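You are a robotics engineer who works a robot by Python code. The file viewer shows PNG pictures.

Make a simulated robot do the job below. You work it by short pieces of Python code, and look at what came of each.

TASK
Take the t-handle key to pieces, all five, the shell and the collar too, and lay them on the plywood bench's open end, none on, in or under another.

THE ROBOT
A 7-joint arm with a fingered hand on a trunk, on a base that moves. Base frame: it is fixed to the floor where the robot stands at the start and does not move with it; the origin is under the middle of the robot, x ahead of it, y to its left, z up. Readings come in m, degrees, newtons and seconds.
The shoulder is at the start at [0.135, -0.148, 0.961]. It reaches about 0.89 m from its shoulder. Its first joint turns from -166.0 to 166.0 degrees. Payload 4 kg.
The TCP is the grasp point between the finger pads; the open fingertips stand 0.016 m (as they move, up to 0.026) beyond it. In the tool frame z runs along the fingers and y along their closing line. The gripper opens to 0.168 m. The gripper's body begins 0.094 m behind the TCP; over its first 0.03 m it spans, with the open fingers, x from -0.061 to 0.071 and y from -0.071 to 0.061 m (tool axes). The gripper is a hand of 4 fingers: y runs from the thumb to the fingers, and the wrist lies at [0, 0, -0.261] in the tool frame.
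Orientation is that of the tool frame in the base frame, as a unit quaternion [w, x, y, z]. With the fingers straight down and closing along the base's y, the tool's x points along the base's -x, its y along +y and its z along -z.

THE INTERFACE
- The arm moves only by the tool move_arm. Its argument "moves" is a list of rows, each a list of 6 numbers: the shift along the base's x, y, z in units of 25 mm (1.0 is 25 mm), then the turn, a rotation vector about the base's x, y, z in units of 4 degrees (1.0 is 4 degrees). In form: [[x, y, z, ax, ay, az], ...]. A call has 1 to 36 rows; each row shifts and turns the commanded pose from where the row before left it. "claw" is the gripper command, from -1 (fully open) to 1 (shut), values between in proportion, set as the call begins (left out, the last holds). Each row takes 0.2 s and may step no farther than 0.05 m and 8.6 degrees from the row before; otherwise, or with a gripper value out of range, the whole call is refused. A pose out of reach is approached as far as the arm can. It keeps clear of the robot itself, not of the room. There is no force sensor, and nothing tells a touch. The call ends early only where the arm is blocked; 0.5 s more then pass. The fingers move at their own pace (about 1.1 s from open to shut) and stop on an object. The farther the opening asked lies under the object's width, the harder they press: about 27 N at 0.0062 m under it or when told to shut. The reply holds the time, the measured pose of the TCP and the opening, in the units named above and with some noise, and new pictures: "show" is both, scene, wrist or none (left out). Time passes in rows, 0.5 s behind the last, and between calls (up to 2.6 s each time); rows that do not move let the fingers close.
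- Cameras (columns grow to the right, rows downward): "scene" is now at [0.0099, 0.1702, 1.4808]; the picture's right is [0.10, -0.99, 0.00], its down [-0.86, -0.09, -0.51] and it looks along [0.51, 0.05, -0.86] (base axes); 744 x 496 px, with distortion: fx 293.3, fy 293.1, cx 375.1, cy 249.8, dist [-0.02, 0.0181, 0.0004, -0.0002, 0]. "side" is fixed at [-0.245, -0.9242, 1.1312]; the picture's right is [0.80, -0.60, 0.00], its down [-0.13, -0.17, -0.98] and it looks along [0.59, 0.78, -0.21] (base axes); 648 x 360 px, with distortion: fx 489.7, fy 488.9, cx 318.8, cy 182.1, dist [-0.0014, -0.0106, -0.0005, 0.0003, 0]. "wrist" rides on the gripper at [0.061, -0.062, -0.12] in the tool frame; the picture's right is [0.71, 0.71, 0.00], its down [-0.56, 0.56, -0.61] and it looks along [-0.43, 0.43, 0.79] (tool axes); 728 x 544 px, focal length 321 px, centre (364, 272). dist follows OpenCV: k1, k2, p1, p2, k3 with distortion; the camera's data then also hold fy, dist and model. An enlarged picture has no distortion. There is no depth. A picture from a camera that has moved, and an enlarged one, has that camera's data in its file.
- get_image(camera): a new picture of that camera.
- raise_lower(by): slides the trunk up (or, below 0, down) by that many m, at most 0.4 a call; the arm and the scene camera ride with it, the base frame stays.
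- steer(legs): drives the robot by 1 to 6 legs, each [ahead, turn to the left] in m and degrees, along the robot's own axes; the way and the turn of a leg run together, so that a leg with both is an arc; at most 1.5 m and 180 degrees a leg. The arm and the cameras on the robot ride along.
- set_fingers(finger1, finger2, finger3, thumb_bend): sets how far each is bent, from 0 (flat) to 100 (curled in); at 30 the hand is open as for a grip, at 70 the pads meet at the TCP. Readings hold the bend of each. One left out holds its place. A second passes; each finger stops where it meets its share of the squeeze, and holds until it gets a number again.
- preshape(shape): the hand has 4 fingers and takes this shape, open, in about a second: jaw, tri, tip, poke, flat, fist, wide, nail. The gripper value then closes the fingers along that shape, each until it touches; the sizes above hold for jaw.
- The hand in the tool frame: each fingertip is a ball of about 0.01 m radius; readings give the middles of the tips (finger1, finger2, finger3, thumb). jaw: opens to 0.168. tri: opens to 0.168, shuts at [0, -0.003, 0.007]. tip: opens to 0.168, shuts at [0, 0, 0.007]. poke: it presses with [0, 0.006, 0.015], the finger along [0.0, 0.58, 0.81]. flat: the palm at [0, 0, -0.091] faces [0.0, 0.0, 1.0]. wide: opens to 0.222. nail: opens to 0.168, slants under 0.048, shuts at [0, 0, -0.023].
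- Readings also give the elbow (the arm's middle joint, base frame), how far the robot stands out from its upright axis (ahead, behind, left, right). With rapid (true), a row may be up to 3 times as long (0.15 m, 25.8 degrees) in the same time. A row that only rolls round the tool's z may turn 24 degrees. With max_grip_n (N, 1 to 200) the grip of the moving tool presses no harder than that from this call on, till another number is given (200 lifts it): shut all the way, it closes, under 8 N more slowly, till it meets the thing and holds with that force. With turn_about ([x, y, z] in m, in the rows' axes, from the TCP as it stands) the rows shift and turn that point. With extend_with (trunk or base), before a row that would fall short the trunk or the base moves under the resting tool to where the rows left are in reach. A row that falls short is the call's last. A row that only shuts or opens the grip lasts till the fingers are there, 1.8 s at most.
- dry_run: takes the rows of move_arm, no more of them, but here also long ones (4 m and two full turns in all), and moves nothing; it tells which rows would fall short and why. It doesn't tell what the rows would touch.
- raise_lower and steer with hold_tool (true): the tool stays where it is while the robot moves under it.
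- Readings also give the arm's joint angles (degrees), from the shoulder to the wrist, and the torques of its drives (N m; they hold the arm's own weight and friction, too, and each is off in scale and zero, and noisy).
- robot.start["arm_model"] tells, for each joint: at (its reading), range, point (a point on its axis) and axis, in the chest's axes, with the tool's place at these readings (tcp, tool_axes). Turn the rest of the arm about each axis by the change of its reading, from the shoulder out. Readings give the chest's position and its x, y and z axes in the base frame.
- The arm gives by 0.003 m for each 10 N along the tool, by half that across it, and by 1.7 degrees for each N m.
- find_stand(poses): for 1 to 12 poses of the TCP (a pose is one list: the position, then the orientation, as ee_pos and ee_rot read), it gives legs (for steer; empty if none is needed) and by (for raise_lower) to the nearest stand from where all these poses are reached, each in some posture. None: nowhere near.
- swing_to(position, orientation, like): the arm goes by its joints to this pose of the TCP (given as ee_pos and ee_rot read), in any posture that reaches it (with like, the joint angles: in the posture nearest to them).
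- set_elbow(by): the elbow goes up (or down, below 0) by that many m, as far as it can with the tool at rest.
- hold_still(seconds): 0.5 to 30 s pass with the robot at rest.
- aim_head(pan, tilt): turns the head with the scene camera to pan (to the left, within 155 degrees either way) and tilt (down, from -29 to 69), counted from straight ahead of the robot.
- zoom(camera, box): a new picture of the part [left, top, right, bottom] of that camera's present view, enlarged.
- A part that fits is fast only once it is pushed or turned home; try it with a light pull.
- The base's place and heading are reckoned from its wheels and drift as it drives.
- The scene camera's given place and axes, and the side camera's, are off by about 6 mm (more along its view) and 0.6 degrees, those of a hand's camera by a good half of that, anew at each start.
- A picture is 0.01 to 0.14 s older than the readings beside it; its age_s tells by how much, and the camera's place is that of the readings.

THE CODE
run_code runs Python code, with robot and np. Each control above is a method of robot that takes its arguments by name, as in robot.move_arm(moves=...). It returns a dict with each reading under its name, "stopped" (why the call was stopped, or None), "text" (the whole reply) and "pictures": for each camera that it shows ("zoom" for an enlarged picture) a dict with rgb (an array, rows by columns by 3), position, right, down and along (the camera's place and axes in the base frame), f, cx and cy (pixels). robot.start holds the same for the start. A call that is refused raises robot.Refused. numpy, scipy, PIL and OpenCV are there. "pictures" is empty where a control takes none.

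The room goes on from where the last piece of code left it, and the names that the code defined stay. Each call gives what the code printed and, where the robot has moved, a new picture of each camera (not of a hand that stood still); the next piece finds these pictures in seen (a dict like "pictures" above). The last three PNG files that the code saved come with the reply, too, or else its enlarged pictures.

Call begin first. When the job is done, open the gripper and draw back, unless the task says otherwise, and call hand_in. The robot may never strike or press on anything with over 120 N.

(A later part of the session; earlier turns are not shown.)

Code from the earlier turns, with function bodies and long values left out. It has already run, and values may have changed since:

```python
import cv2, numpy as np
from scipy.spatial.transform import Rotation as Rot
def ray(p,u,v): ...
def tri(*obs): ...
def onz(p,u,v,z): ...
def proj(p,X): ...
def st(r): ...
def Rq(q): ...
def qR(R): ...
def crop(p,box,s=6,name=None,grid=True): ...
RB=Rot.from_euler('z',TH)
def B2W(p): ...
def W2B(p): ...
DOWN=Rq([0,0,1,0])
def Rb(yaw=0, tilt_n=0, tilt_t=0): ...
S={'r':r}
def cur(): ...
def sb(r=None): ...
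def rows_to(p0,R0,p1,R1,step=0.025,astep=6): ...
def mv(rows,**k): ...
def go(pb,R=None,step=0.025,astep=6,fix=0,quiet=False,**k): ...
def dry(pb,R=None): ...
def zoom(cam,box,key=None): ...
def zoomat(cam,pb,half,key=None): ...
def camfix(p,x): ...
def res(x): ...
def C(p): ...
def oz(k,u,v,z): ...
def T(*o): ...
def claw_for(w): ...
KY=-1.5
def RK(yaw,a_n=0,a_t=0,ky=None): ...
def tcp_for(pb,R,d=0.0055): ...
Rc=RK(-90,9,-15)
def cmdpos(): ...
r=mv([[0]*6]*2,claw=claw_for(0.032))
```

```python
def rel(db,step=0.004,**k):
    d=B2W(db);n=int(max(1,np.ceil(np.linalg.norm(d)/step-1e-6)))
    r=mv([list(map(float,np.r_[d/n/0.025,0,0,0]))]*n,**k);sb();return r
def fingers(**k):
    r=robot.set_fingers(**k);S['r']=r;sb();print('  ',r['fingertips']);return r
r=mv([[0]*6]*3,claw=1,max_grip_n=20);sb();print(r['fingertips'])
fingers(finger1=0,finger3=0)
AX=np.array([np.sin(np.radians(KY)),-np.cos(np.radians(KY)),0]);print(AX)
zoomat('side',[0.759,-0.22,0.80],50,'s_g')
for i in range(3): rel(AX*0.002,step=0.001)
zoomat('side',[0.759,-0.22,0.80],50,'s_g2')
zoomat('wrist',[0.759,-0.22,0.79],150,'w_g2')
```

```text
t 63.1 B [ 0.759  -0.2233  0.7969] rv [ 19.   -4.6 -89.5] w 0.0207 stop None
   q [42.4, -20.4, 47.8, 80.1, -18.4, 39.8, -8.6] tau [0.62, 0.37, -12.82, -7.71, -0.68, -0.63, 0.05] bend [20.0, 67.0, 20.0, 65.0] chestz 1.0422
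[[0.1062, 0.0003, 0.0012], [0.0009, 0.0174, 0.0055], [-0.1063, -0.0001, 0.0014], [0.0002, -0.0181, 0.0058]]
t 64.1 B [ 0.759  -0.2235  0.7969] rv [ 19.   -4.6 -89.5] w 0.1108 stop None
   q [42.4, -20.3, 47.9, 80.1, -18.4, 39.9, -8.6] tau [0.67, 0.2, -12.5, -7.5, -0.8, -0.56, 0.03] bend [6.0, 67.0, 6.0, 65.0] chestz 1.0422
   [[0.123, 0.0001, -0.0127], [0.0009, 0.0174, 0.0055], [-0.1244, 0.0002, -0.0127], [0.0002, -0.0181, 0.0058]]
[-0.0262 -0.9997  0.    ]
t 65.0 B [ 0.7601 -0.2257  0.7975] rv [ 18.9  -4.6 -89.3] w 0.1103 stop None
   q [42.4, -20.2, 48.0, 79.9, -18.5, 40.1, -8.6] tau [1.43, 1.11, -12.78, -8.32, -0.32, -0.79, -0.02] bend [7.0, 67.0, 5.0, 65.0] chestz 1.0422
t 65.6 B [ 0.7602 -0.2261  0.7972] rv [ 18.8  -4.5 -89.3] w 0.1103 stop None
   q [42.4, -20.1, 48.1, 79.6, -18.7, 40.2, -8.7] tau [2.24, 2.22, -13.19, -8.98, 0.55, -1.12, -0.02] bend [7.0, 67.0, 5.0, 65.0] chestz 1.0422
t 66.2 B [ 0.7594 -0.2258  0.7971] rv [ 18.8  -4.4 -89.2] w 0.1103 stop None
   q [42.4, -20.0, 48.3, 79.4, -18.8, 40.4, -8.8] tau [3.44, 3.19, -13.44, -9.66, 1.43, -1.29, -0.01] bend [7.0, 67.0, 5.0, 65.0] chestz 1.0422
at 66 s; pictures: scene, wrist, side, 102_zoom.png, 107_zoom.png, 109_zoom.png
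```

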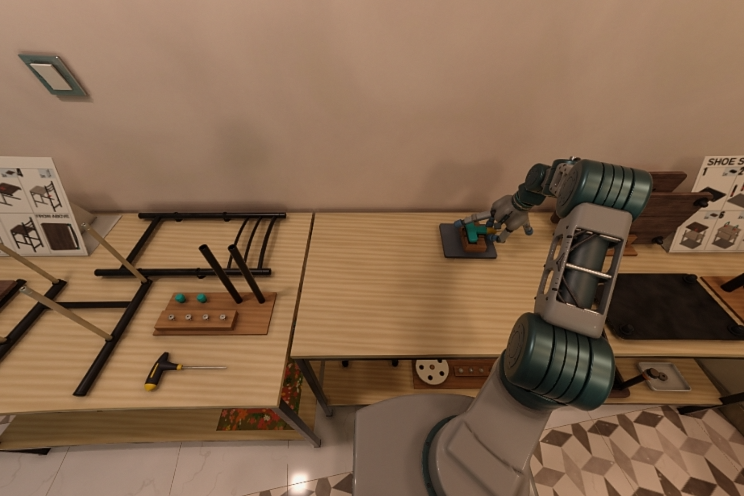

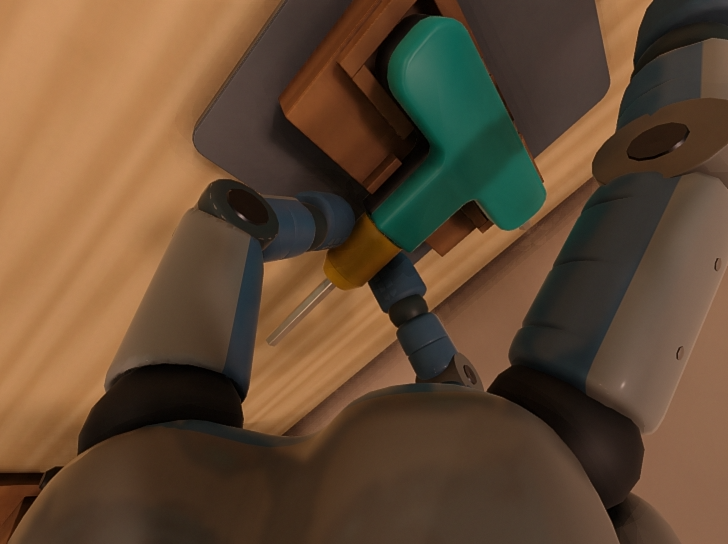

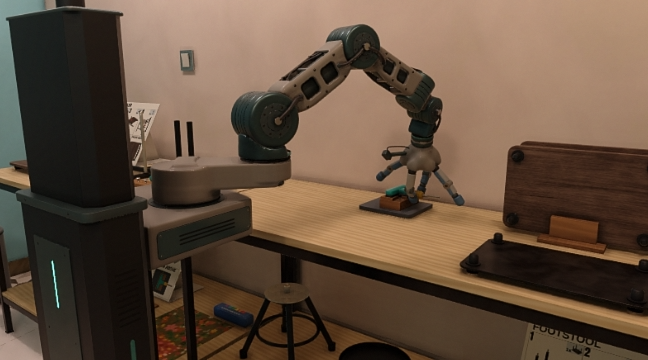

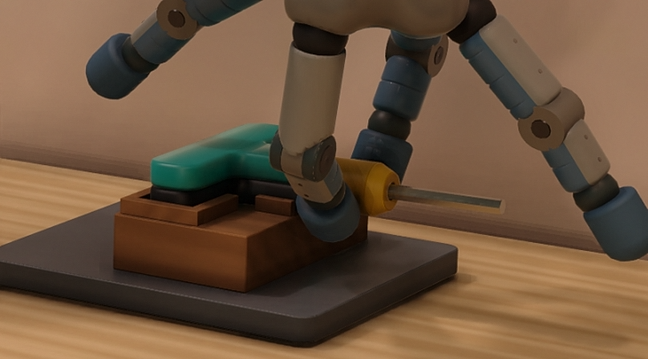

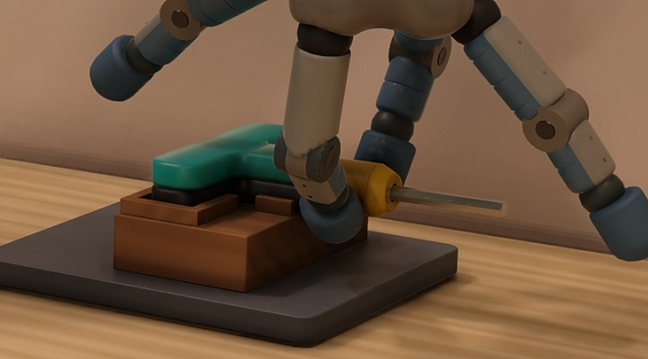

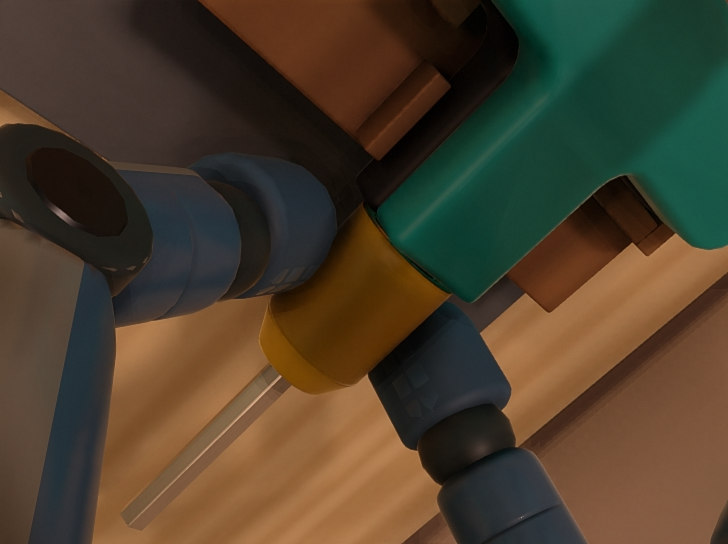

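```python
AM=robot.start['arm_model']
def fk(q):
    P=np.array(AM['point'],float);A=np.array(AM['axis'],float);tcp=np.array(AM['tcp'],float)
    for i in range(7):
        R=Rot.from_rotvec(A[i]/np.linalg.norm(A[i])*np.radians(q[i]-AM['at'][i]))
        tcp=P[i]+R.apply(tcp-P[i])
        for j in range(i+1,7): P[j]=P[i]+R.apply(P[j]-P[i]);A[j]=R.apply(A[j])
    return P,A,tcp
def force(tau0,r=None):
    r=r or S['r'];P,A,tcp=fk(r['joint angles']);J=np.cross(A,tcp-P)
    w=np.array([1,1,.4,.4,1.5,1.5,1])
    return np.linalg.lstsq(J*w[:,None],(np.array(r['joint torques'])-tau0)*w,rcond=None)[0]
tau0=np.array([0.7,0.28,-12.6,-7.4,-0.4,-0.5,0.03])
print(force(tau0))
for i in range(7):
    t0=W2B(cur()[0])[1]
    rel(AX*0.002,step=0.001);F=force(tau0);print('   F',F.round(1))
    if np.linalg.norm(F)>16 or t0-W2B(cur()[0])[1]>0.0025: break
zoomat('side',[0.759,-0.22,0.80],50,'s_g2')
zoomat('wrist',[0.759,-0.22,0.79],150,'w_g2')
```

```text
[ 3.0797 -6.0796 -1.3758]
t 67.7 B [ 0.7601 -0.2311  0.799 ] rv [ 19.   -4.5 -89.5] w 0.1098 stop None
   q [42.6, -19.7, 48.2, 79.0, -18.8, 40.7, -8.9] tau [0.15, -0.14, -12.47, -7.11, -0.86, -0.39, 0.07] bend [7.0, 68.0, 5.0, 65.0] chestz 1.0422
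   F [-0.6  1.2  0.6]
at 68 s; pictures: scene, wrist, side, 113_zoom.png, 115_zoom.png
```

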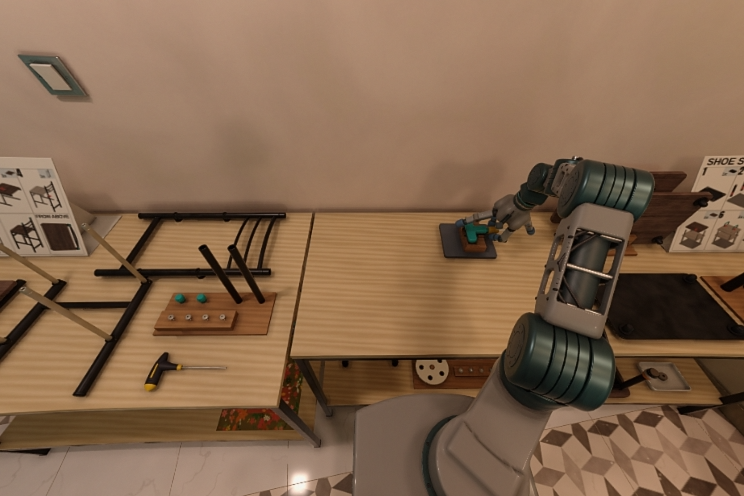

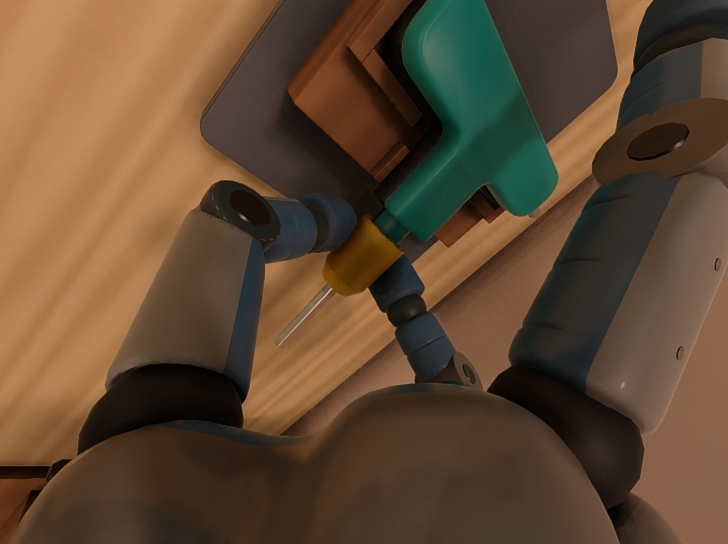

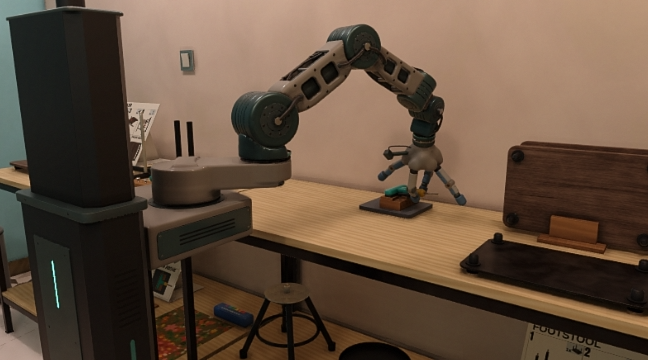

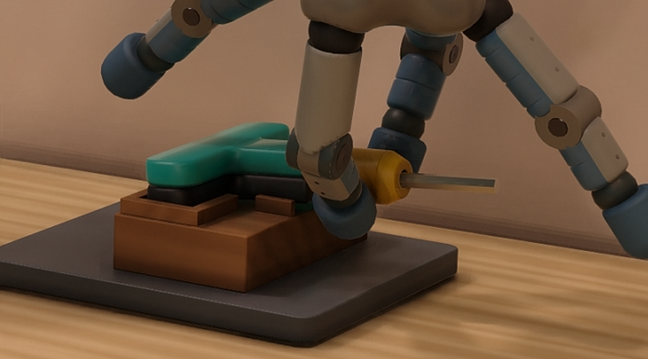

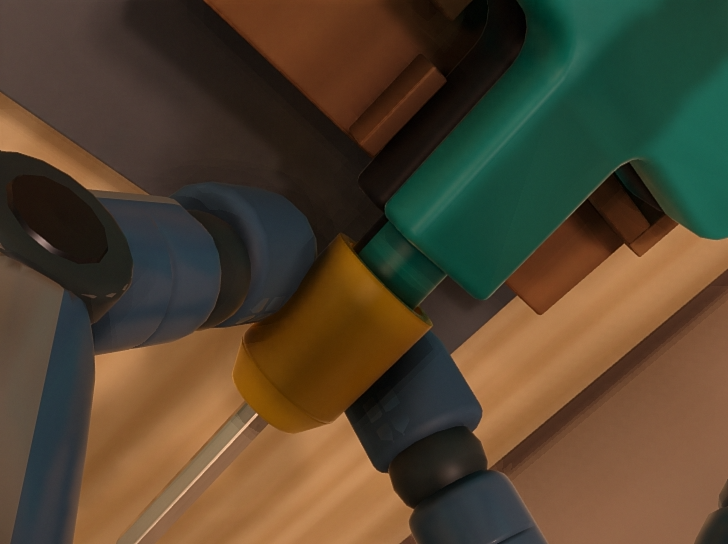

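```python
print(S['r']['fingertips'])
rel([-0.0005,0,-0.003],step=0.001)
rel([-0.0005,0,-0.003],step=0.001);print(force(tau0))
zoomat('side',[0.759,-0.22,0.80],50,'s_g3')
zoomat('wrist',[0.759,-0.22,0.79],150,'w_g3')
```

```text
[[0.1218, 0.0008, -0.0114], [-0.0001, 0.015, 0.0052], [-0.1244, 0.0002, -0.0127], [-0.0004, -0.017, 0.0056]]
t 69.4 B [ 0.76   -0.2322  0.7933] rv [ 19.   -4.5 -89.3] w 0.1098 stop None
   q [42.6, -19.6, 48.7, 79.0, -18.8, 40.3, -9.2] tau [1.05, 0.36, -12.71, -7.18, -0.82, -0.43, 0.04] bend [7.0, 68.0, 5.0, 65.0] chestz 1.0422
t 70.4 B [ 0.7582 -0.2324  0.793 ] rv [ 19.1  -4.7 -89.4] w 0.1098 stop None
   q [42.7, -19.6, 48.9, 79.2, -18.7, 39.9, -9.4] tau [0.67, 0.02, -12.37, -6.9, -0.66, -0.38, 0.01] bend [7.0, 68.0, 5.0, 65.0] chestz 1.0422
[-0.7269  0.5734  0.2994]
at 70 s; pictures: scene, wrist, side, 120_zoom.png, 122_zoom.png
```

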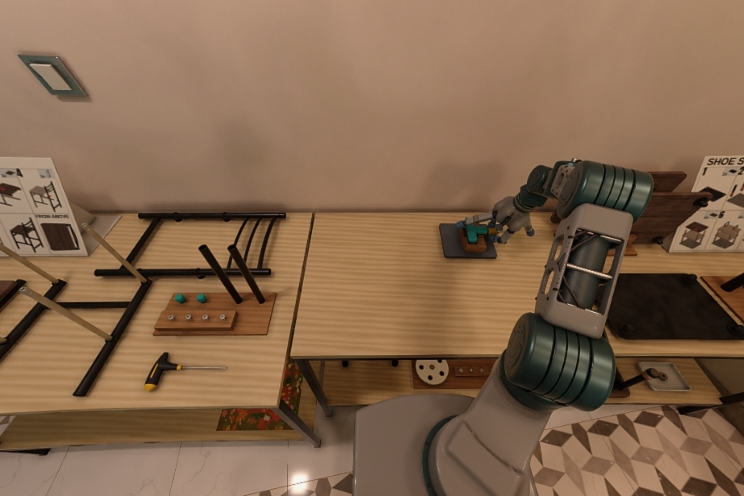

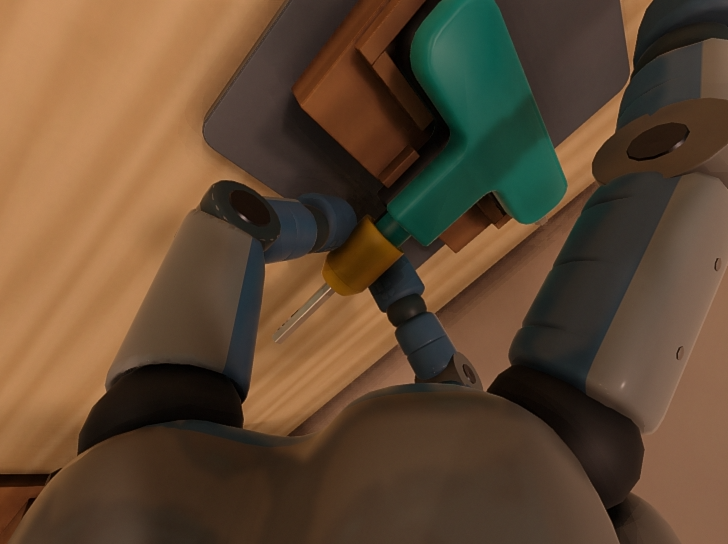

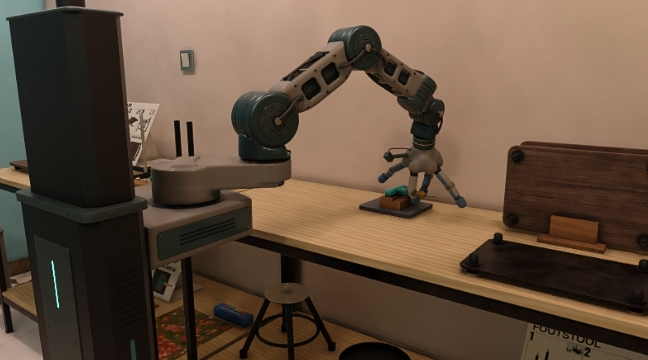

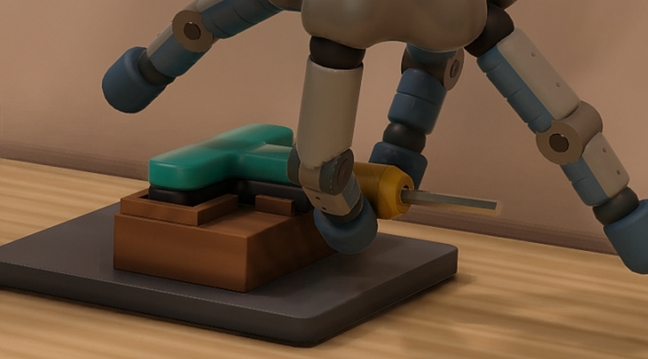

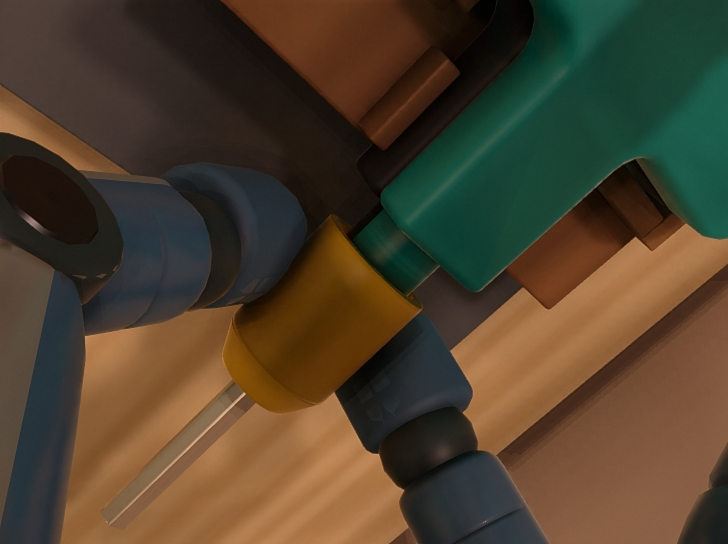

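```python
def sz(key=None,pb=[0.759,-0.22,0.80],half=50): return zoomat('side',pb,half,key)
rel(AX*0.008+[0,0,-0.001],step=0.002);print(force(tau0))
rel(AX*0.010,step=0.002);print(force(tau0), S['r']['fingertips'])
sz('s_g4')
zoomat('wrist',[0.759,-0.23,0.79],150,'w_g4')
```

```text
t 71.7 B [ 0.7588 -0.2388  0.7902] rv [ 19.   -4.5 -89.5] w 0.1098 stop None
   q [42.8, -18.9, 49.8, 77.9, -19.1, 40.5, -9.8] tau [0.73, 0.54, -12.55, -7.78, -0.79, -0.43, 0.02] bend [7.0, 68.0, 5.0, 65.0] chestz 1.0422
[-0.7586  0.2627  1.4996]
t 73.1 B [ 0.758  -0.2492  0.7921] rv [ 19.   -4.5 -89.5] w 0.1098 stop None
   q [43.0, -18.0, 50.6, 76.3, -19.6, 41.5, -10.3] tau [0.61, 0.43, -12.62, -7.54, -0.81, -0.38, 0.04] bend [7.0, 68.0, 5.0, 65.0] chestz 1.0422
[-0.9151  0.5009  1.4904] [[0.1218, 0.0008, -0.0114], [-0.0001, 0.015, 0.0052], [-0.1244, 0.0002, -0.0127], [-0.0004, -0.017, 0.0056]]
at 73 s; pictures: scene, wrist, side, 127_zoom.png, 129_zoom.png
```

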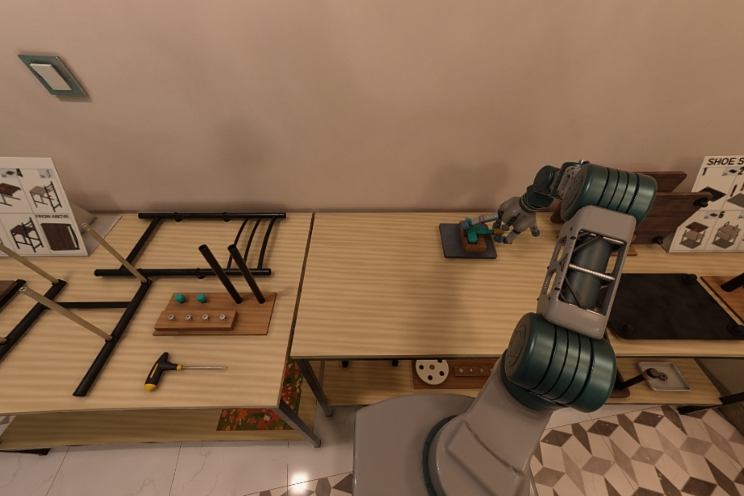

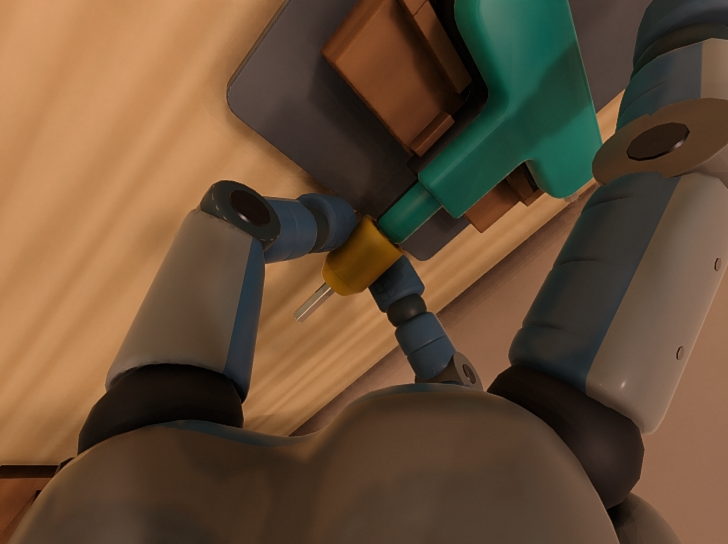

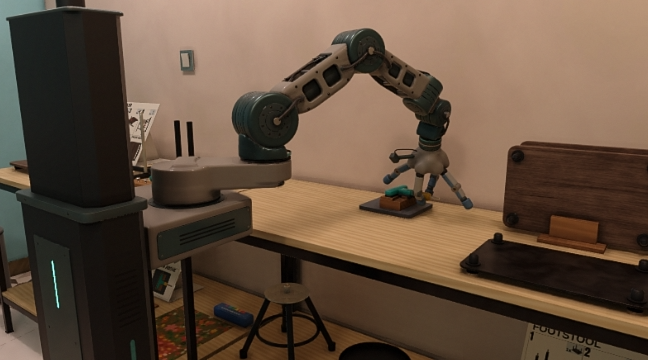

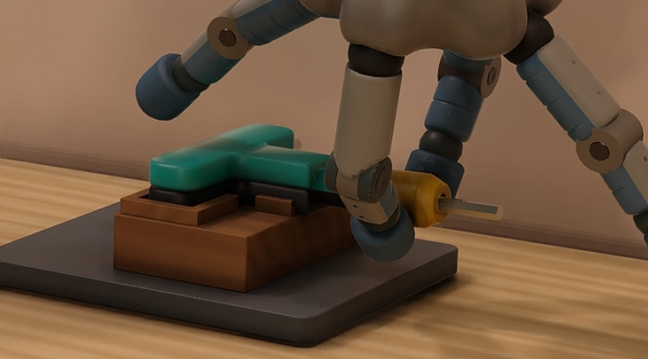

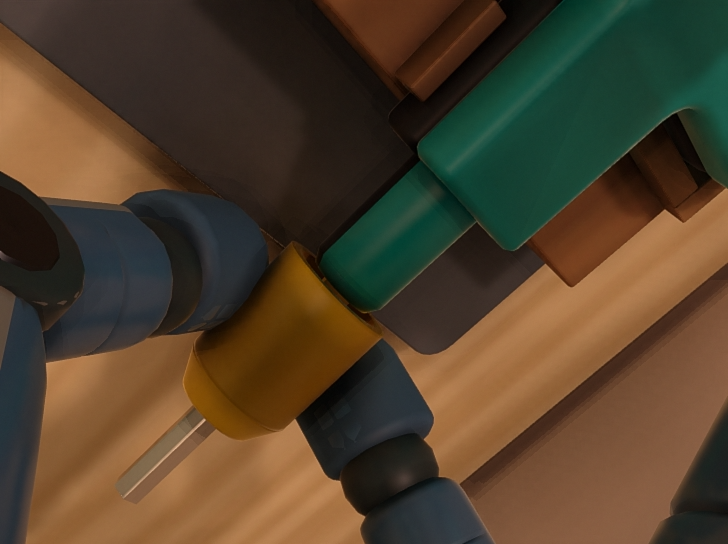

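```python
rel(AX*0.014,step=0.002);print(force(tau0))
rel(AX*0.014,step=0.002);print(force(tau0))
sz('s_g5',[0.759,-0.25,0.80],60)
zoomat('wrist',[0.759,-0.25,0.79],170,'w_g5')
```

```text
t 75.0 B [ 0.759  -0.2629  0.7917] rv [ 19.   -4.5 -89.5] w 0.1097 stop None
   q [43.4, -16.9, 51.6, 74.4, -20.3, 42.6, -11.0] tau [0.49, 0.24, -12.8, -7.17, -0.72, -0.62, -0.01] bend [7.0, 68.0, 5.0, 65.0] chestz 1.0422
[0.0643 0.3768 0.7541]
t 76.7 B [ 0.7575 -0.2766  0.7914] rv [ 19.   -4.5 -89.3] w 0.1097 stop None
   q [43.5, -15.5, 53.0, 71.8, -21.2, 44.1, -11.6] tau [0.85, 0.39, -12.63, -7.44, -0.82, -0.35, 0.03] bend [7.0, 68.0, 5.0, 65.0] chestz 1.0422
[-1.2146  0.4752  1.6959]
at 77 s; pictures: scene, wrist, side, 134_zoom.png, 136_zoom.png
```

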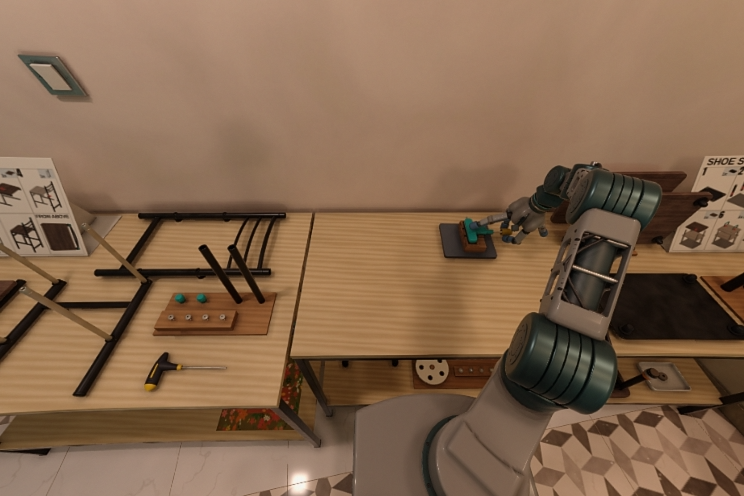

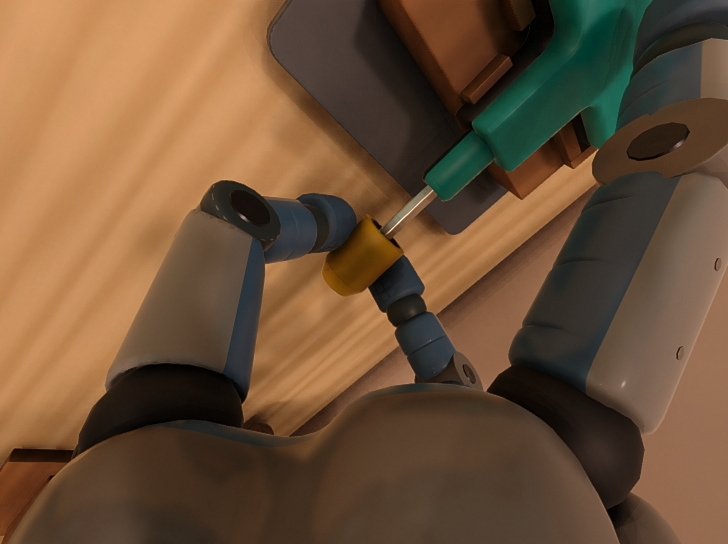

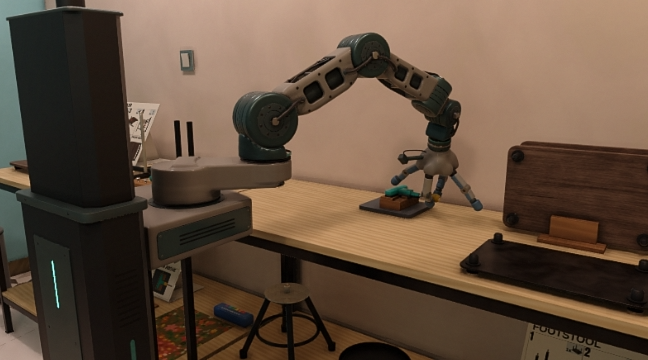

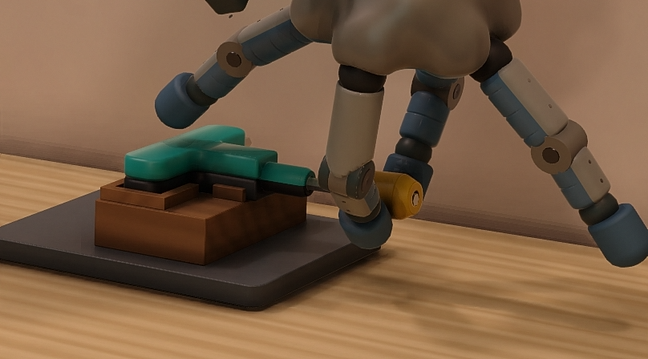

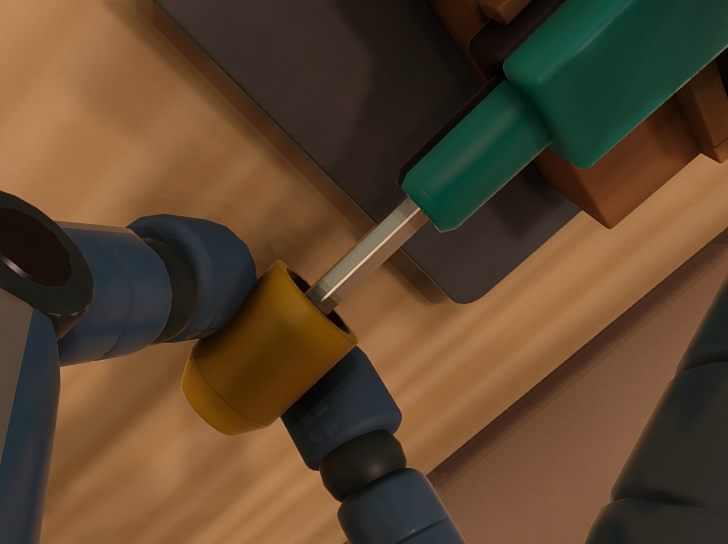

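```python
rel(AX*0.04,step=0.004);print(force(tau0))
sz('s_g6',[0.759,-0.32,0.80],90)
zoomat('wrist',[0.759,-0.29,0.79],170,'w_g6')
```

```text
t 79.2 B [ 0.7559 -0.3168  0.7914] rv [ 19.   -4.5 -89.5] w 0.1097 stop None
   q [43.8, -11.3, 57.6, 63.0, -24.3, 48.8, -12.5] tau [0.84, 0.24, -13.52, -7.54, -0.69, -0.52, 0.0] bend [7.0, 68.0, 5.0, 65.0] chestz 1.0422
[-0.6657  0.3123  2.3075]
at 79 s; pictures: scene, wrist, side, 140_zoom.png, 142_zoom.png
```

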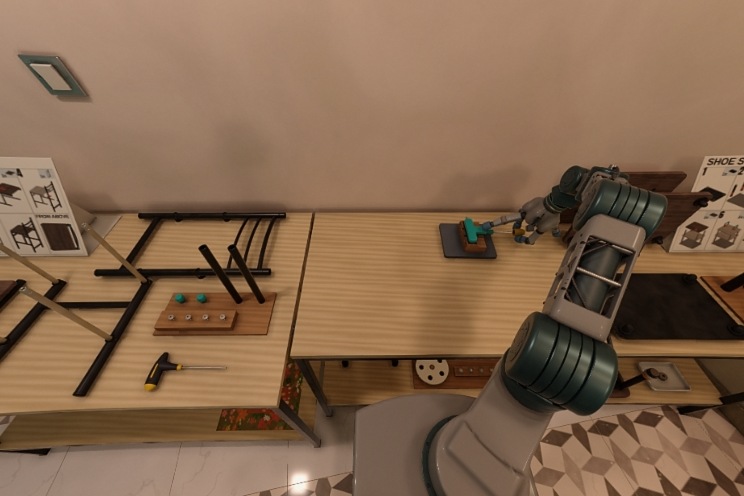

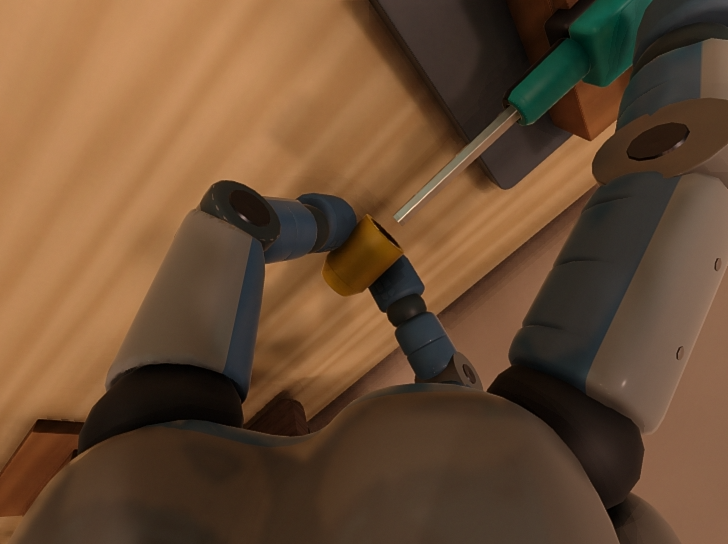

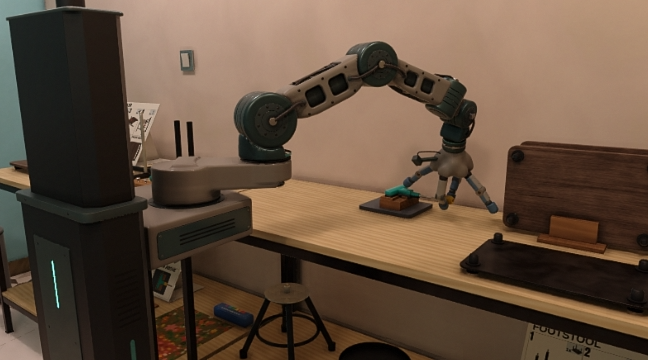

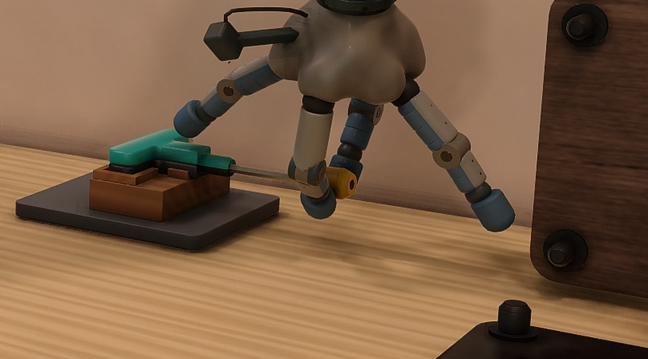

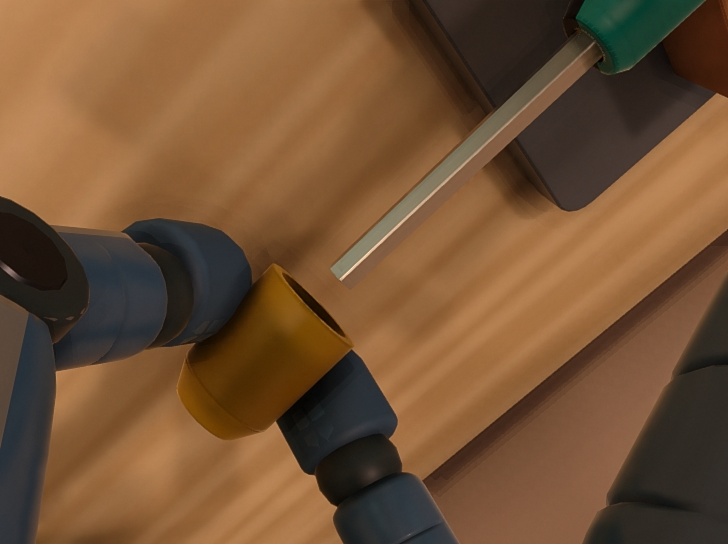

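```python
rel([-0.01,-0.002,0.03],step=0.008)
rel([-0.03,0.02,0.05],step=0.015)
Rp=RK(-90,6,0,ky=0)
dry([0.70,0.21,0.87],Rp)
r=go([0.68,-0.1,0.87],RK(-90,9,-8),step=0.02,astep=3)
r=go([0.70,0.21,0.82],Rp,step=0.02,astep=3)
print(r['fingertips'])
zoomat('wrist',W2B(cur()[0]),120,'w_c1')
```

```text
t 80.4 B [ 0.7455 -0.3194  0.8224] rv [ 19.   -4.6 -89.5] w 0.1097 stop None
   q [44.7, -11.4, 52.5, 66.0, -25.6, 50.9, -11.7] tau [0.46, 0.59, -12.65, -7.88, -0.84, -0.29, 0.08] bend [7.0, 68.0, 5.0, 65.0] chestz 1.0422
t 81.9 B [ 0.7151 -0.2981  0.8722] rv [ 18.9  -4.8 -89.5] w 0.1095 stop None
   q [46.8, -14.4, 39.3, 79.1, -25.2, 50.7, -11.1] tau [0.43, 0.58, -11.59, -7.99, -0.8, -0.31, 0.09] bend [7.0, 68.0, 5.0, 65.0] chestz 1.0422
every row is in reach
fingertips at the last pose, as now bent (base frame): [[0.582, 0.512, 0.893], [0.63, 0.402, 0.864], [0.65, 0.277, 0.868], [0.599, 0.393, 0.863]]
t 84.5 B [ 0.6811 -0.1017  0.8684] rv [ 13.1   0.6 -90.6] w 0.1095 stop None
   q [37.8, -29.6, 23.0, 104.5, -13.6, 44.9, 3.0] tau [0.31, 0.02, -8.92, -6.91, -0.67, -0.4, 0.05] bend [7.0, 68.0, 5.0, 65.0] chestz 1.0411
t 88.1 B [0.7001 0.211  0.8209] rv [  5.    4.6 -89.9] w 0.1094 stop None
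   q [5.0, -29.9, 39.8, 86.3, -8.5, 50.8, 31.5] tau [1.09, 0.09, -11.62, -6.96, -0.37, -0.21, 0.0] bend [7.0, 68.0, 5.0, 65.0] chestz 1.0411
[[0.1218, 0.0008, -0.0114], [-0.0001, 0.015, 0.0052], [-0.1244, 0.0002, -0.0127], [-0.0004, -0.017, 0.0056]]
at 88 s; pictures: scene, wrist, side, 150_zoom.png
```

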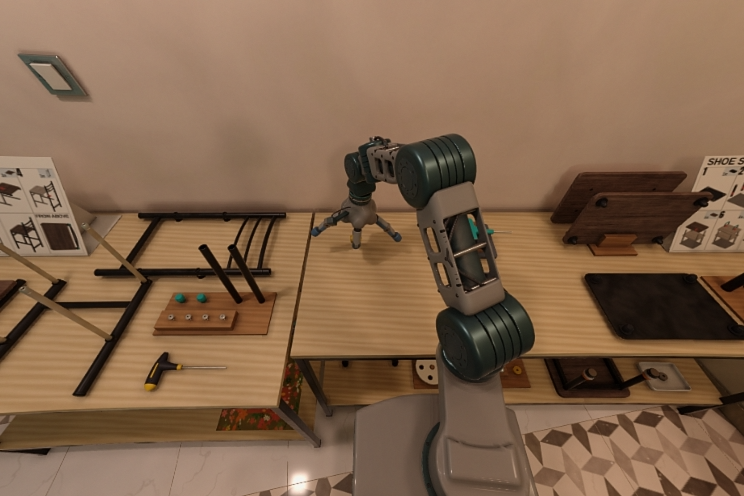

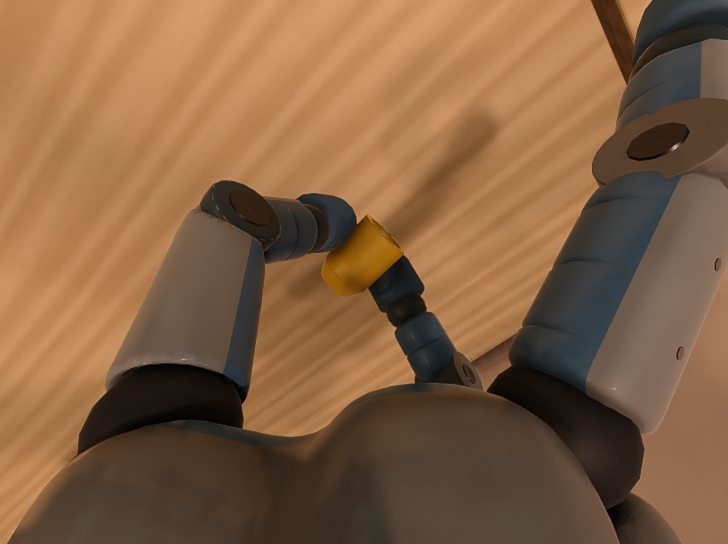

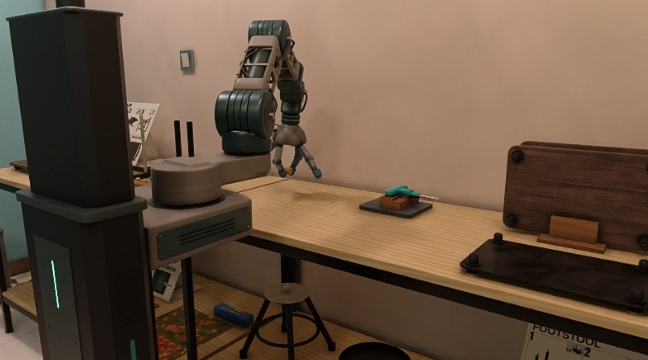

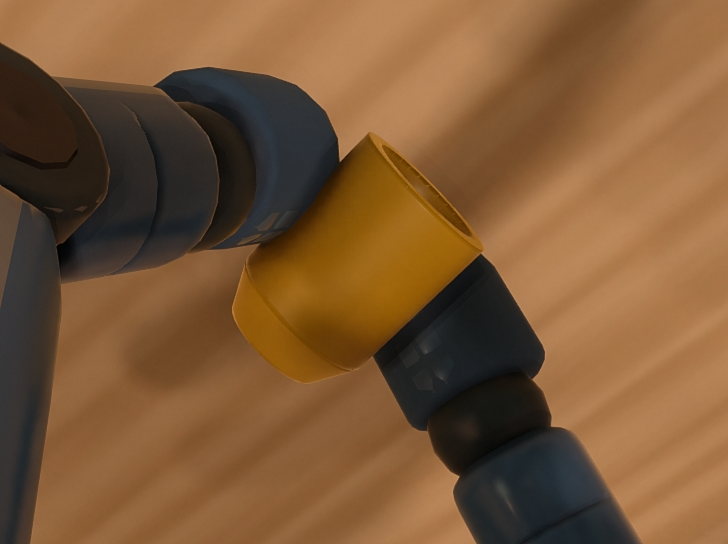

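```python
def base_tau(n=3):
    ts=[]
    for i in range(n):
        r=robot.move_arm(moves=[[0]*6]);S['r']=r;ts.append(r['joint torques'])
    return np.mean(ts,0)
def qrel(db,step=0.004,**k):
    d=B2W(db);n=int(max(1,np.ceil(np.linalg.norm(d)/step-1e-6)))
    return mv([list(map(float,np.r_[d/n/0.025,0,0,0]))]*n,**k)
def touch(maxd,ds=0.0015,thr=3.5):
    t0=base_tau(2);n=int(round(maxd/ds))
    for i in range(n):
        r=qrel([0,0,-ds]);F=force(t0);print('   z %.4f'%r['ee_pos'][2],'F',F.round(1))
        if F[2]<-thr or r['stopped']: return True
    return False
r=go([0.70,0.21,0.769],Rp,step=0.01)
print(touch(0.015))
zoomat('side',W2B(cur()[0]),40)
zoomat('wrist',W2B(cur()[0]),120,'w_c1')
```

```text
t 89.6 B [0.7006 0.2087 0.7688] rv [  4.6   5.  -89.9] w 0.1094 stop None
   q [7.0, -32.2, 46.8, 85.5, -8.0, 45.1, 30.9] tau [0.89, 0.22, -12.09, -6.59, -0.43, -0.19, -0.01] bend [7.0, 68.0, 5.0, 65.0] chestz 1.0407
   z 0.7675 F [0.3 0.1 0.2]
   z 0.7653 F [ 0.4 -0.1 -0.5]
   z 0.7648 F [ 0.2  0.1 -0.5]
   z 0.7620 F [ 0.2 -0.  -0.2]
   z 0.7610 F [ 0.3  0.3 -0.6]
   z 0.7589 F [ 0.1 -0.2 -0.1]
   z 0.7582 F [ 0.1  0.3 -0.1]
   z 0.7580 F [-0.2 -0.1  0.6]
   z 0.7578 F [ 1.1  0.7 -4. ]
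True
at 95 s; pictures: scene, wrist, side, 165_zoom.png, 167_zoom.png
```

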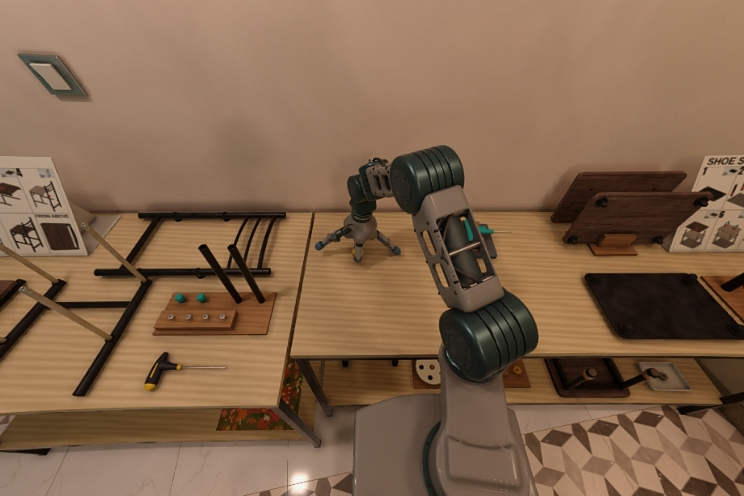

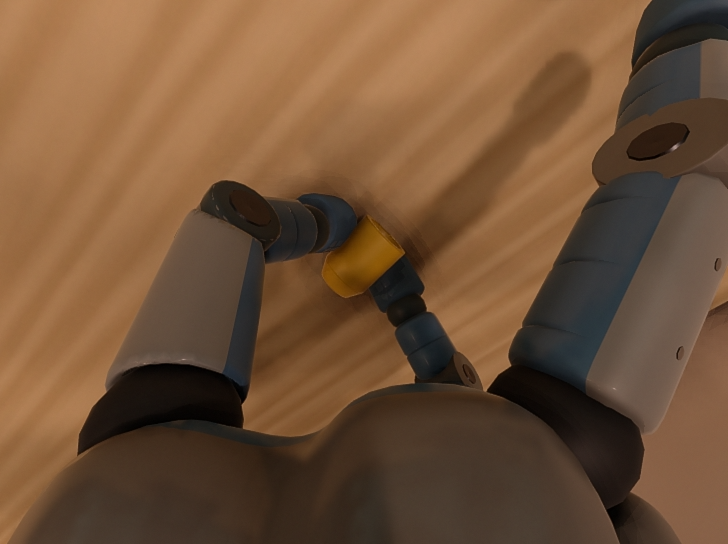

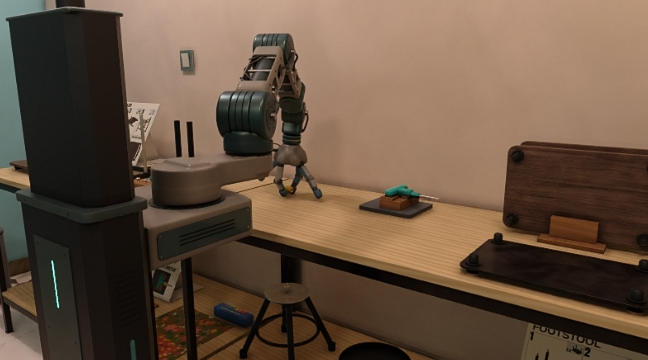

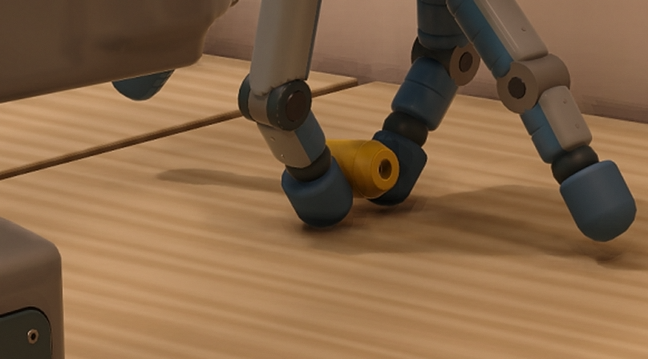

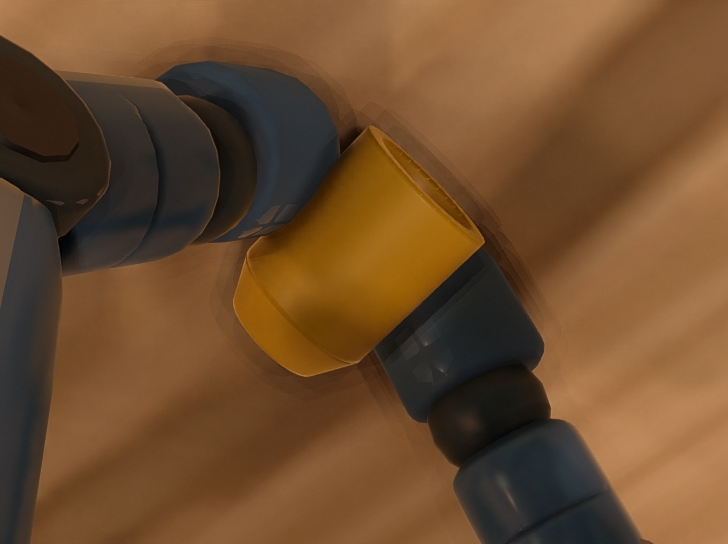

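```python
ZB=0.7425
rel([0,0,0.0035])
r=mv([[0]*6]*3,claw=claw_for(0.024));sb();print(r['fingertips'])
r=mv([[0]*6]*3,claw=claw_for(0.028));sb()
r=mv([[0]*6]*5,claw=claw_for(0.040));sb()
zoomat('side',W2B(cur()[0]),40)
rel([0,0,0.05],step=0.01)
zoomat('side',[0.70,0.21,0.76],40)
```

```text
t 95.8 B [0.6989 0.2092 0.7582] rv [  4.7   5.  -89.8] w 0.1095 stop None
   q [6.9, -32.1, 48.1, 85.5, -7.8, 43.7, 30.7] tau [0.69, 0.26, -12.13, -6.78, -0.37, 0.07, 0.04] bend [7.0, 68.0, 5.0, 65.0] chestz 1.0406
t 97.1 B [0.6991 0.2093 0.7584] rv [  4.7   5.  -89.8] w 0.0236 stop None
   q [6.9, -32.1, 48.1, 85.5, -7.8, 43.7, 30.7] tau [0.53, 0.41, -11.95, -6.61, -0.41, -0.07, 0.0] bend [7.0, 67.0, 6.0, 64.0] chestz 1.0406
[[0.122, 0.0001, -0.0113], [0.0001, 0.0183, 0.005], [-0.1244, 0.0002, -0.0127], [-0.0006, -0.02, 0.006]]
t 98.4 B [0.6991 0.2093 0.7584] rv [  4.7   5.  -89.8] w 0.0255 stop None
   q [6.9, -32.1, 48.1, 85.5, -7.8, 43.7, 30.7] tau [0.69, 0.17, -11.85, -6.43, -0.41, -0.05, 0.02] bend [7.0, 66.0, 7.0, 64.0] chestz 1.0406
t 100.2 B [0.6991 0.2093 0.7584] rv [  4.7   5.  -89.8] w 0.0403 stop None
   q [6.9, -32.1, 48.1, 85.5, -7.8, 43.7, 30.7] tau [0.65, 0.07, -12.08, -6.61, -0.43, -0.03, 0.04] bend [5.0, 61.0, 5.0, 60.0] chestz 1.0406
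t 101.6 B [0.701  0.2092 0.8091] rv [  4.8   5.  -89.7] w 0.0403 stop None
   q [6.6, -31.6, 41.6, 85.6, -8.8, 49.9, 31.8] tau [0.65, 0.29, -11.67, -6.75, -0.5, 0.04, 0.1] bend [5.0, 61.0, 5.0, 60.0] chestz 1.0406
at 102 s; pictures: scene, wrist, side, 174_zoom.png, 177_zoom.png
```

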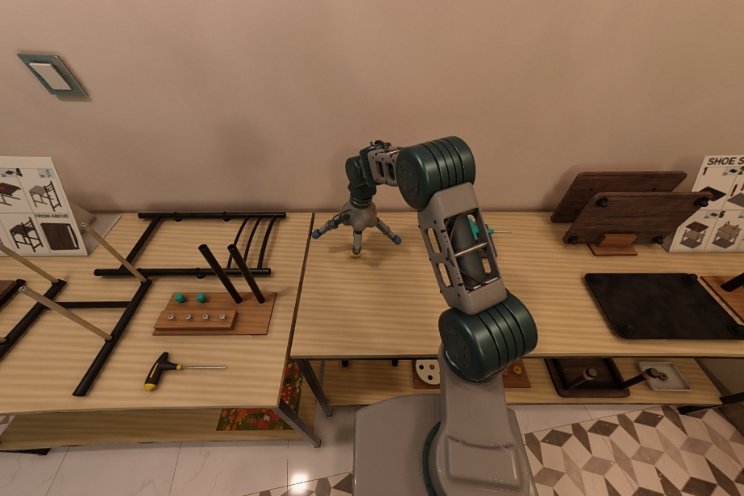

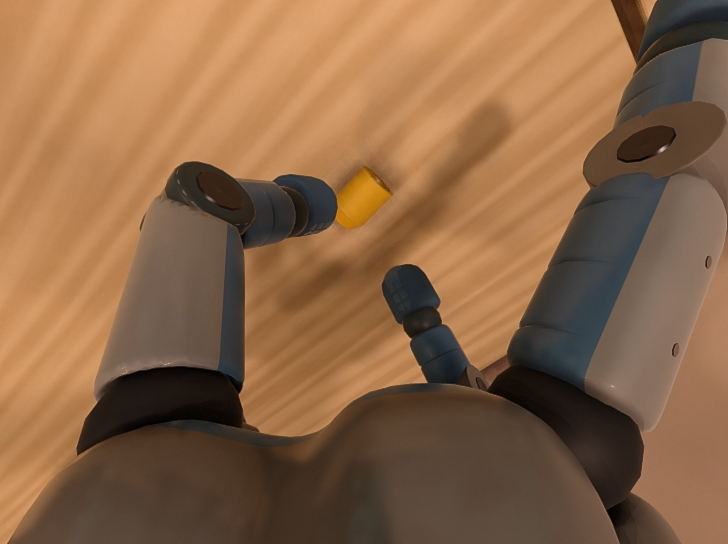

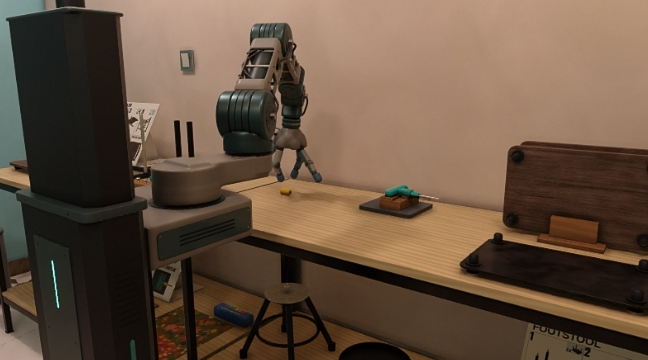

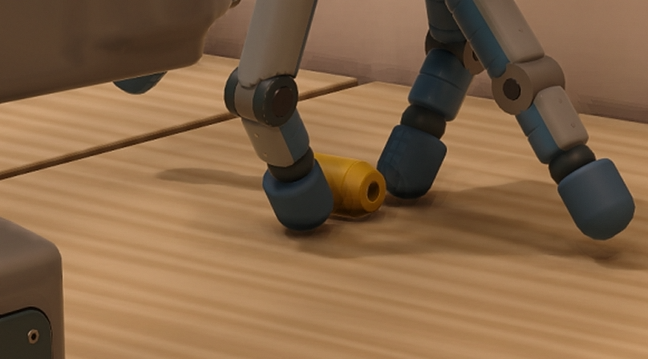

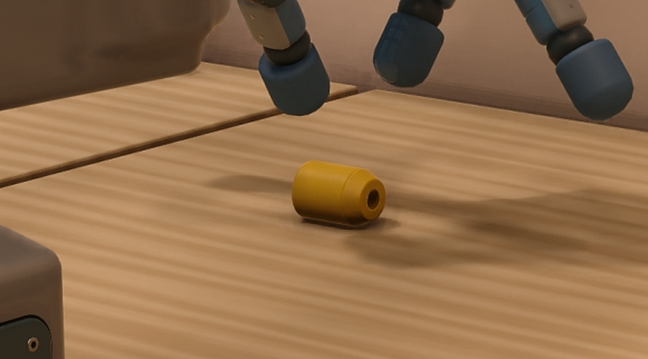

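```python
rel([0,0,0.06],step=0.02)
r=robot.preshape(shape='jaw');S['r']=r
r=go([0.76,-0.17,0.87],Rb(-135+KY),step=0.035)
zoomat('wrist',[0.76,-0.18,0.79],140,'w8')
r=go([0.75,-0.165,0.86],Rb(-45+KY),step=0.035,astep=8)
zoomat('wrist',[0.76,-0.19,0.79],140,'w9')
zoomat('side',[0.759,-0.20,0.80],45,'s9')
```

```text
t 102.6 B [0.6997 0.2101 0.8684] rv [  4.7   4.9 -89.8] w 0.0403 stop None
   q [5.6, -29.9, 35.5, 83.0, -10.9, 58.6, 33.7] tau [0.45, 0.66, -11.26, -7.72, -0.44, 0.07, 0.02] bend [5.0, 61.0, 5.0, 60.0] chestz 1.0406
t 106.1 B [ 0.7585 -0.1707  0.8737] rv [  -0.    -0.3 -136.5] w 0.1675 stop None
   q [23.7, -11.5, 43.8, 67.8, 0.4, 68.4, 33.9] tau [1.1, 0.13, -12.38, -7.68, -0.03, -0.04, -0.02] bend [30.0, 30.0, 30.0, 30.0] chestz 1.0408
t 108.9 B [ 0.7517 -0.1655  0.8577] rv [  0.    0.2 -46. ] w 0.1675 stop None
   q [32.4, -23.3, 44.5, 69.5, -0.1, 66.2, -53.0] tau [0.5, 0.47, -11.85, -8.06, -0.02, 0.08, 0.1] bend [30.0, 30.0, 30.0, 30.0] chestz 1.0408
at 109 s; pictures: scene, wrist, side, 183_zoom.png, 186_zoom.png, 188_zoom.png
```

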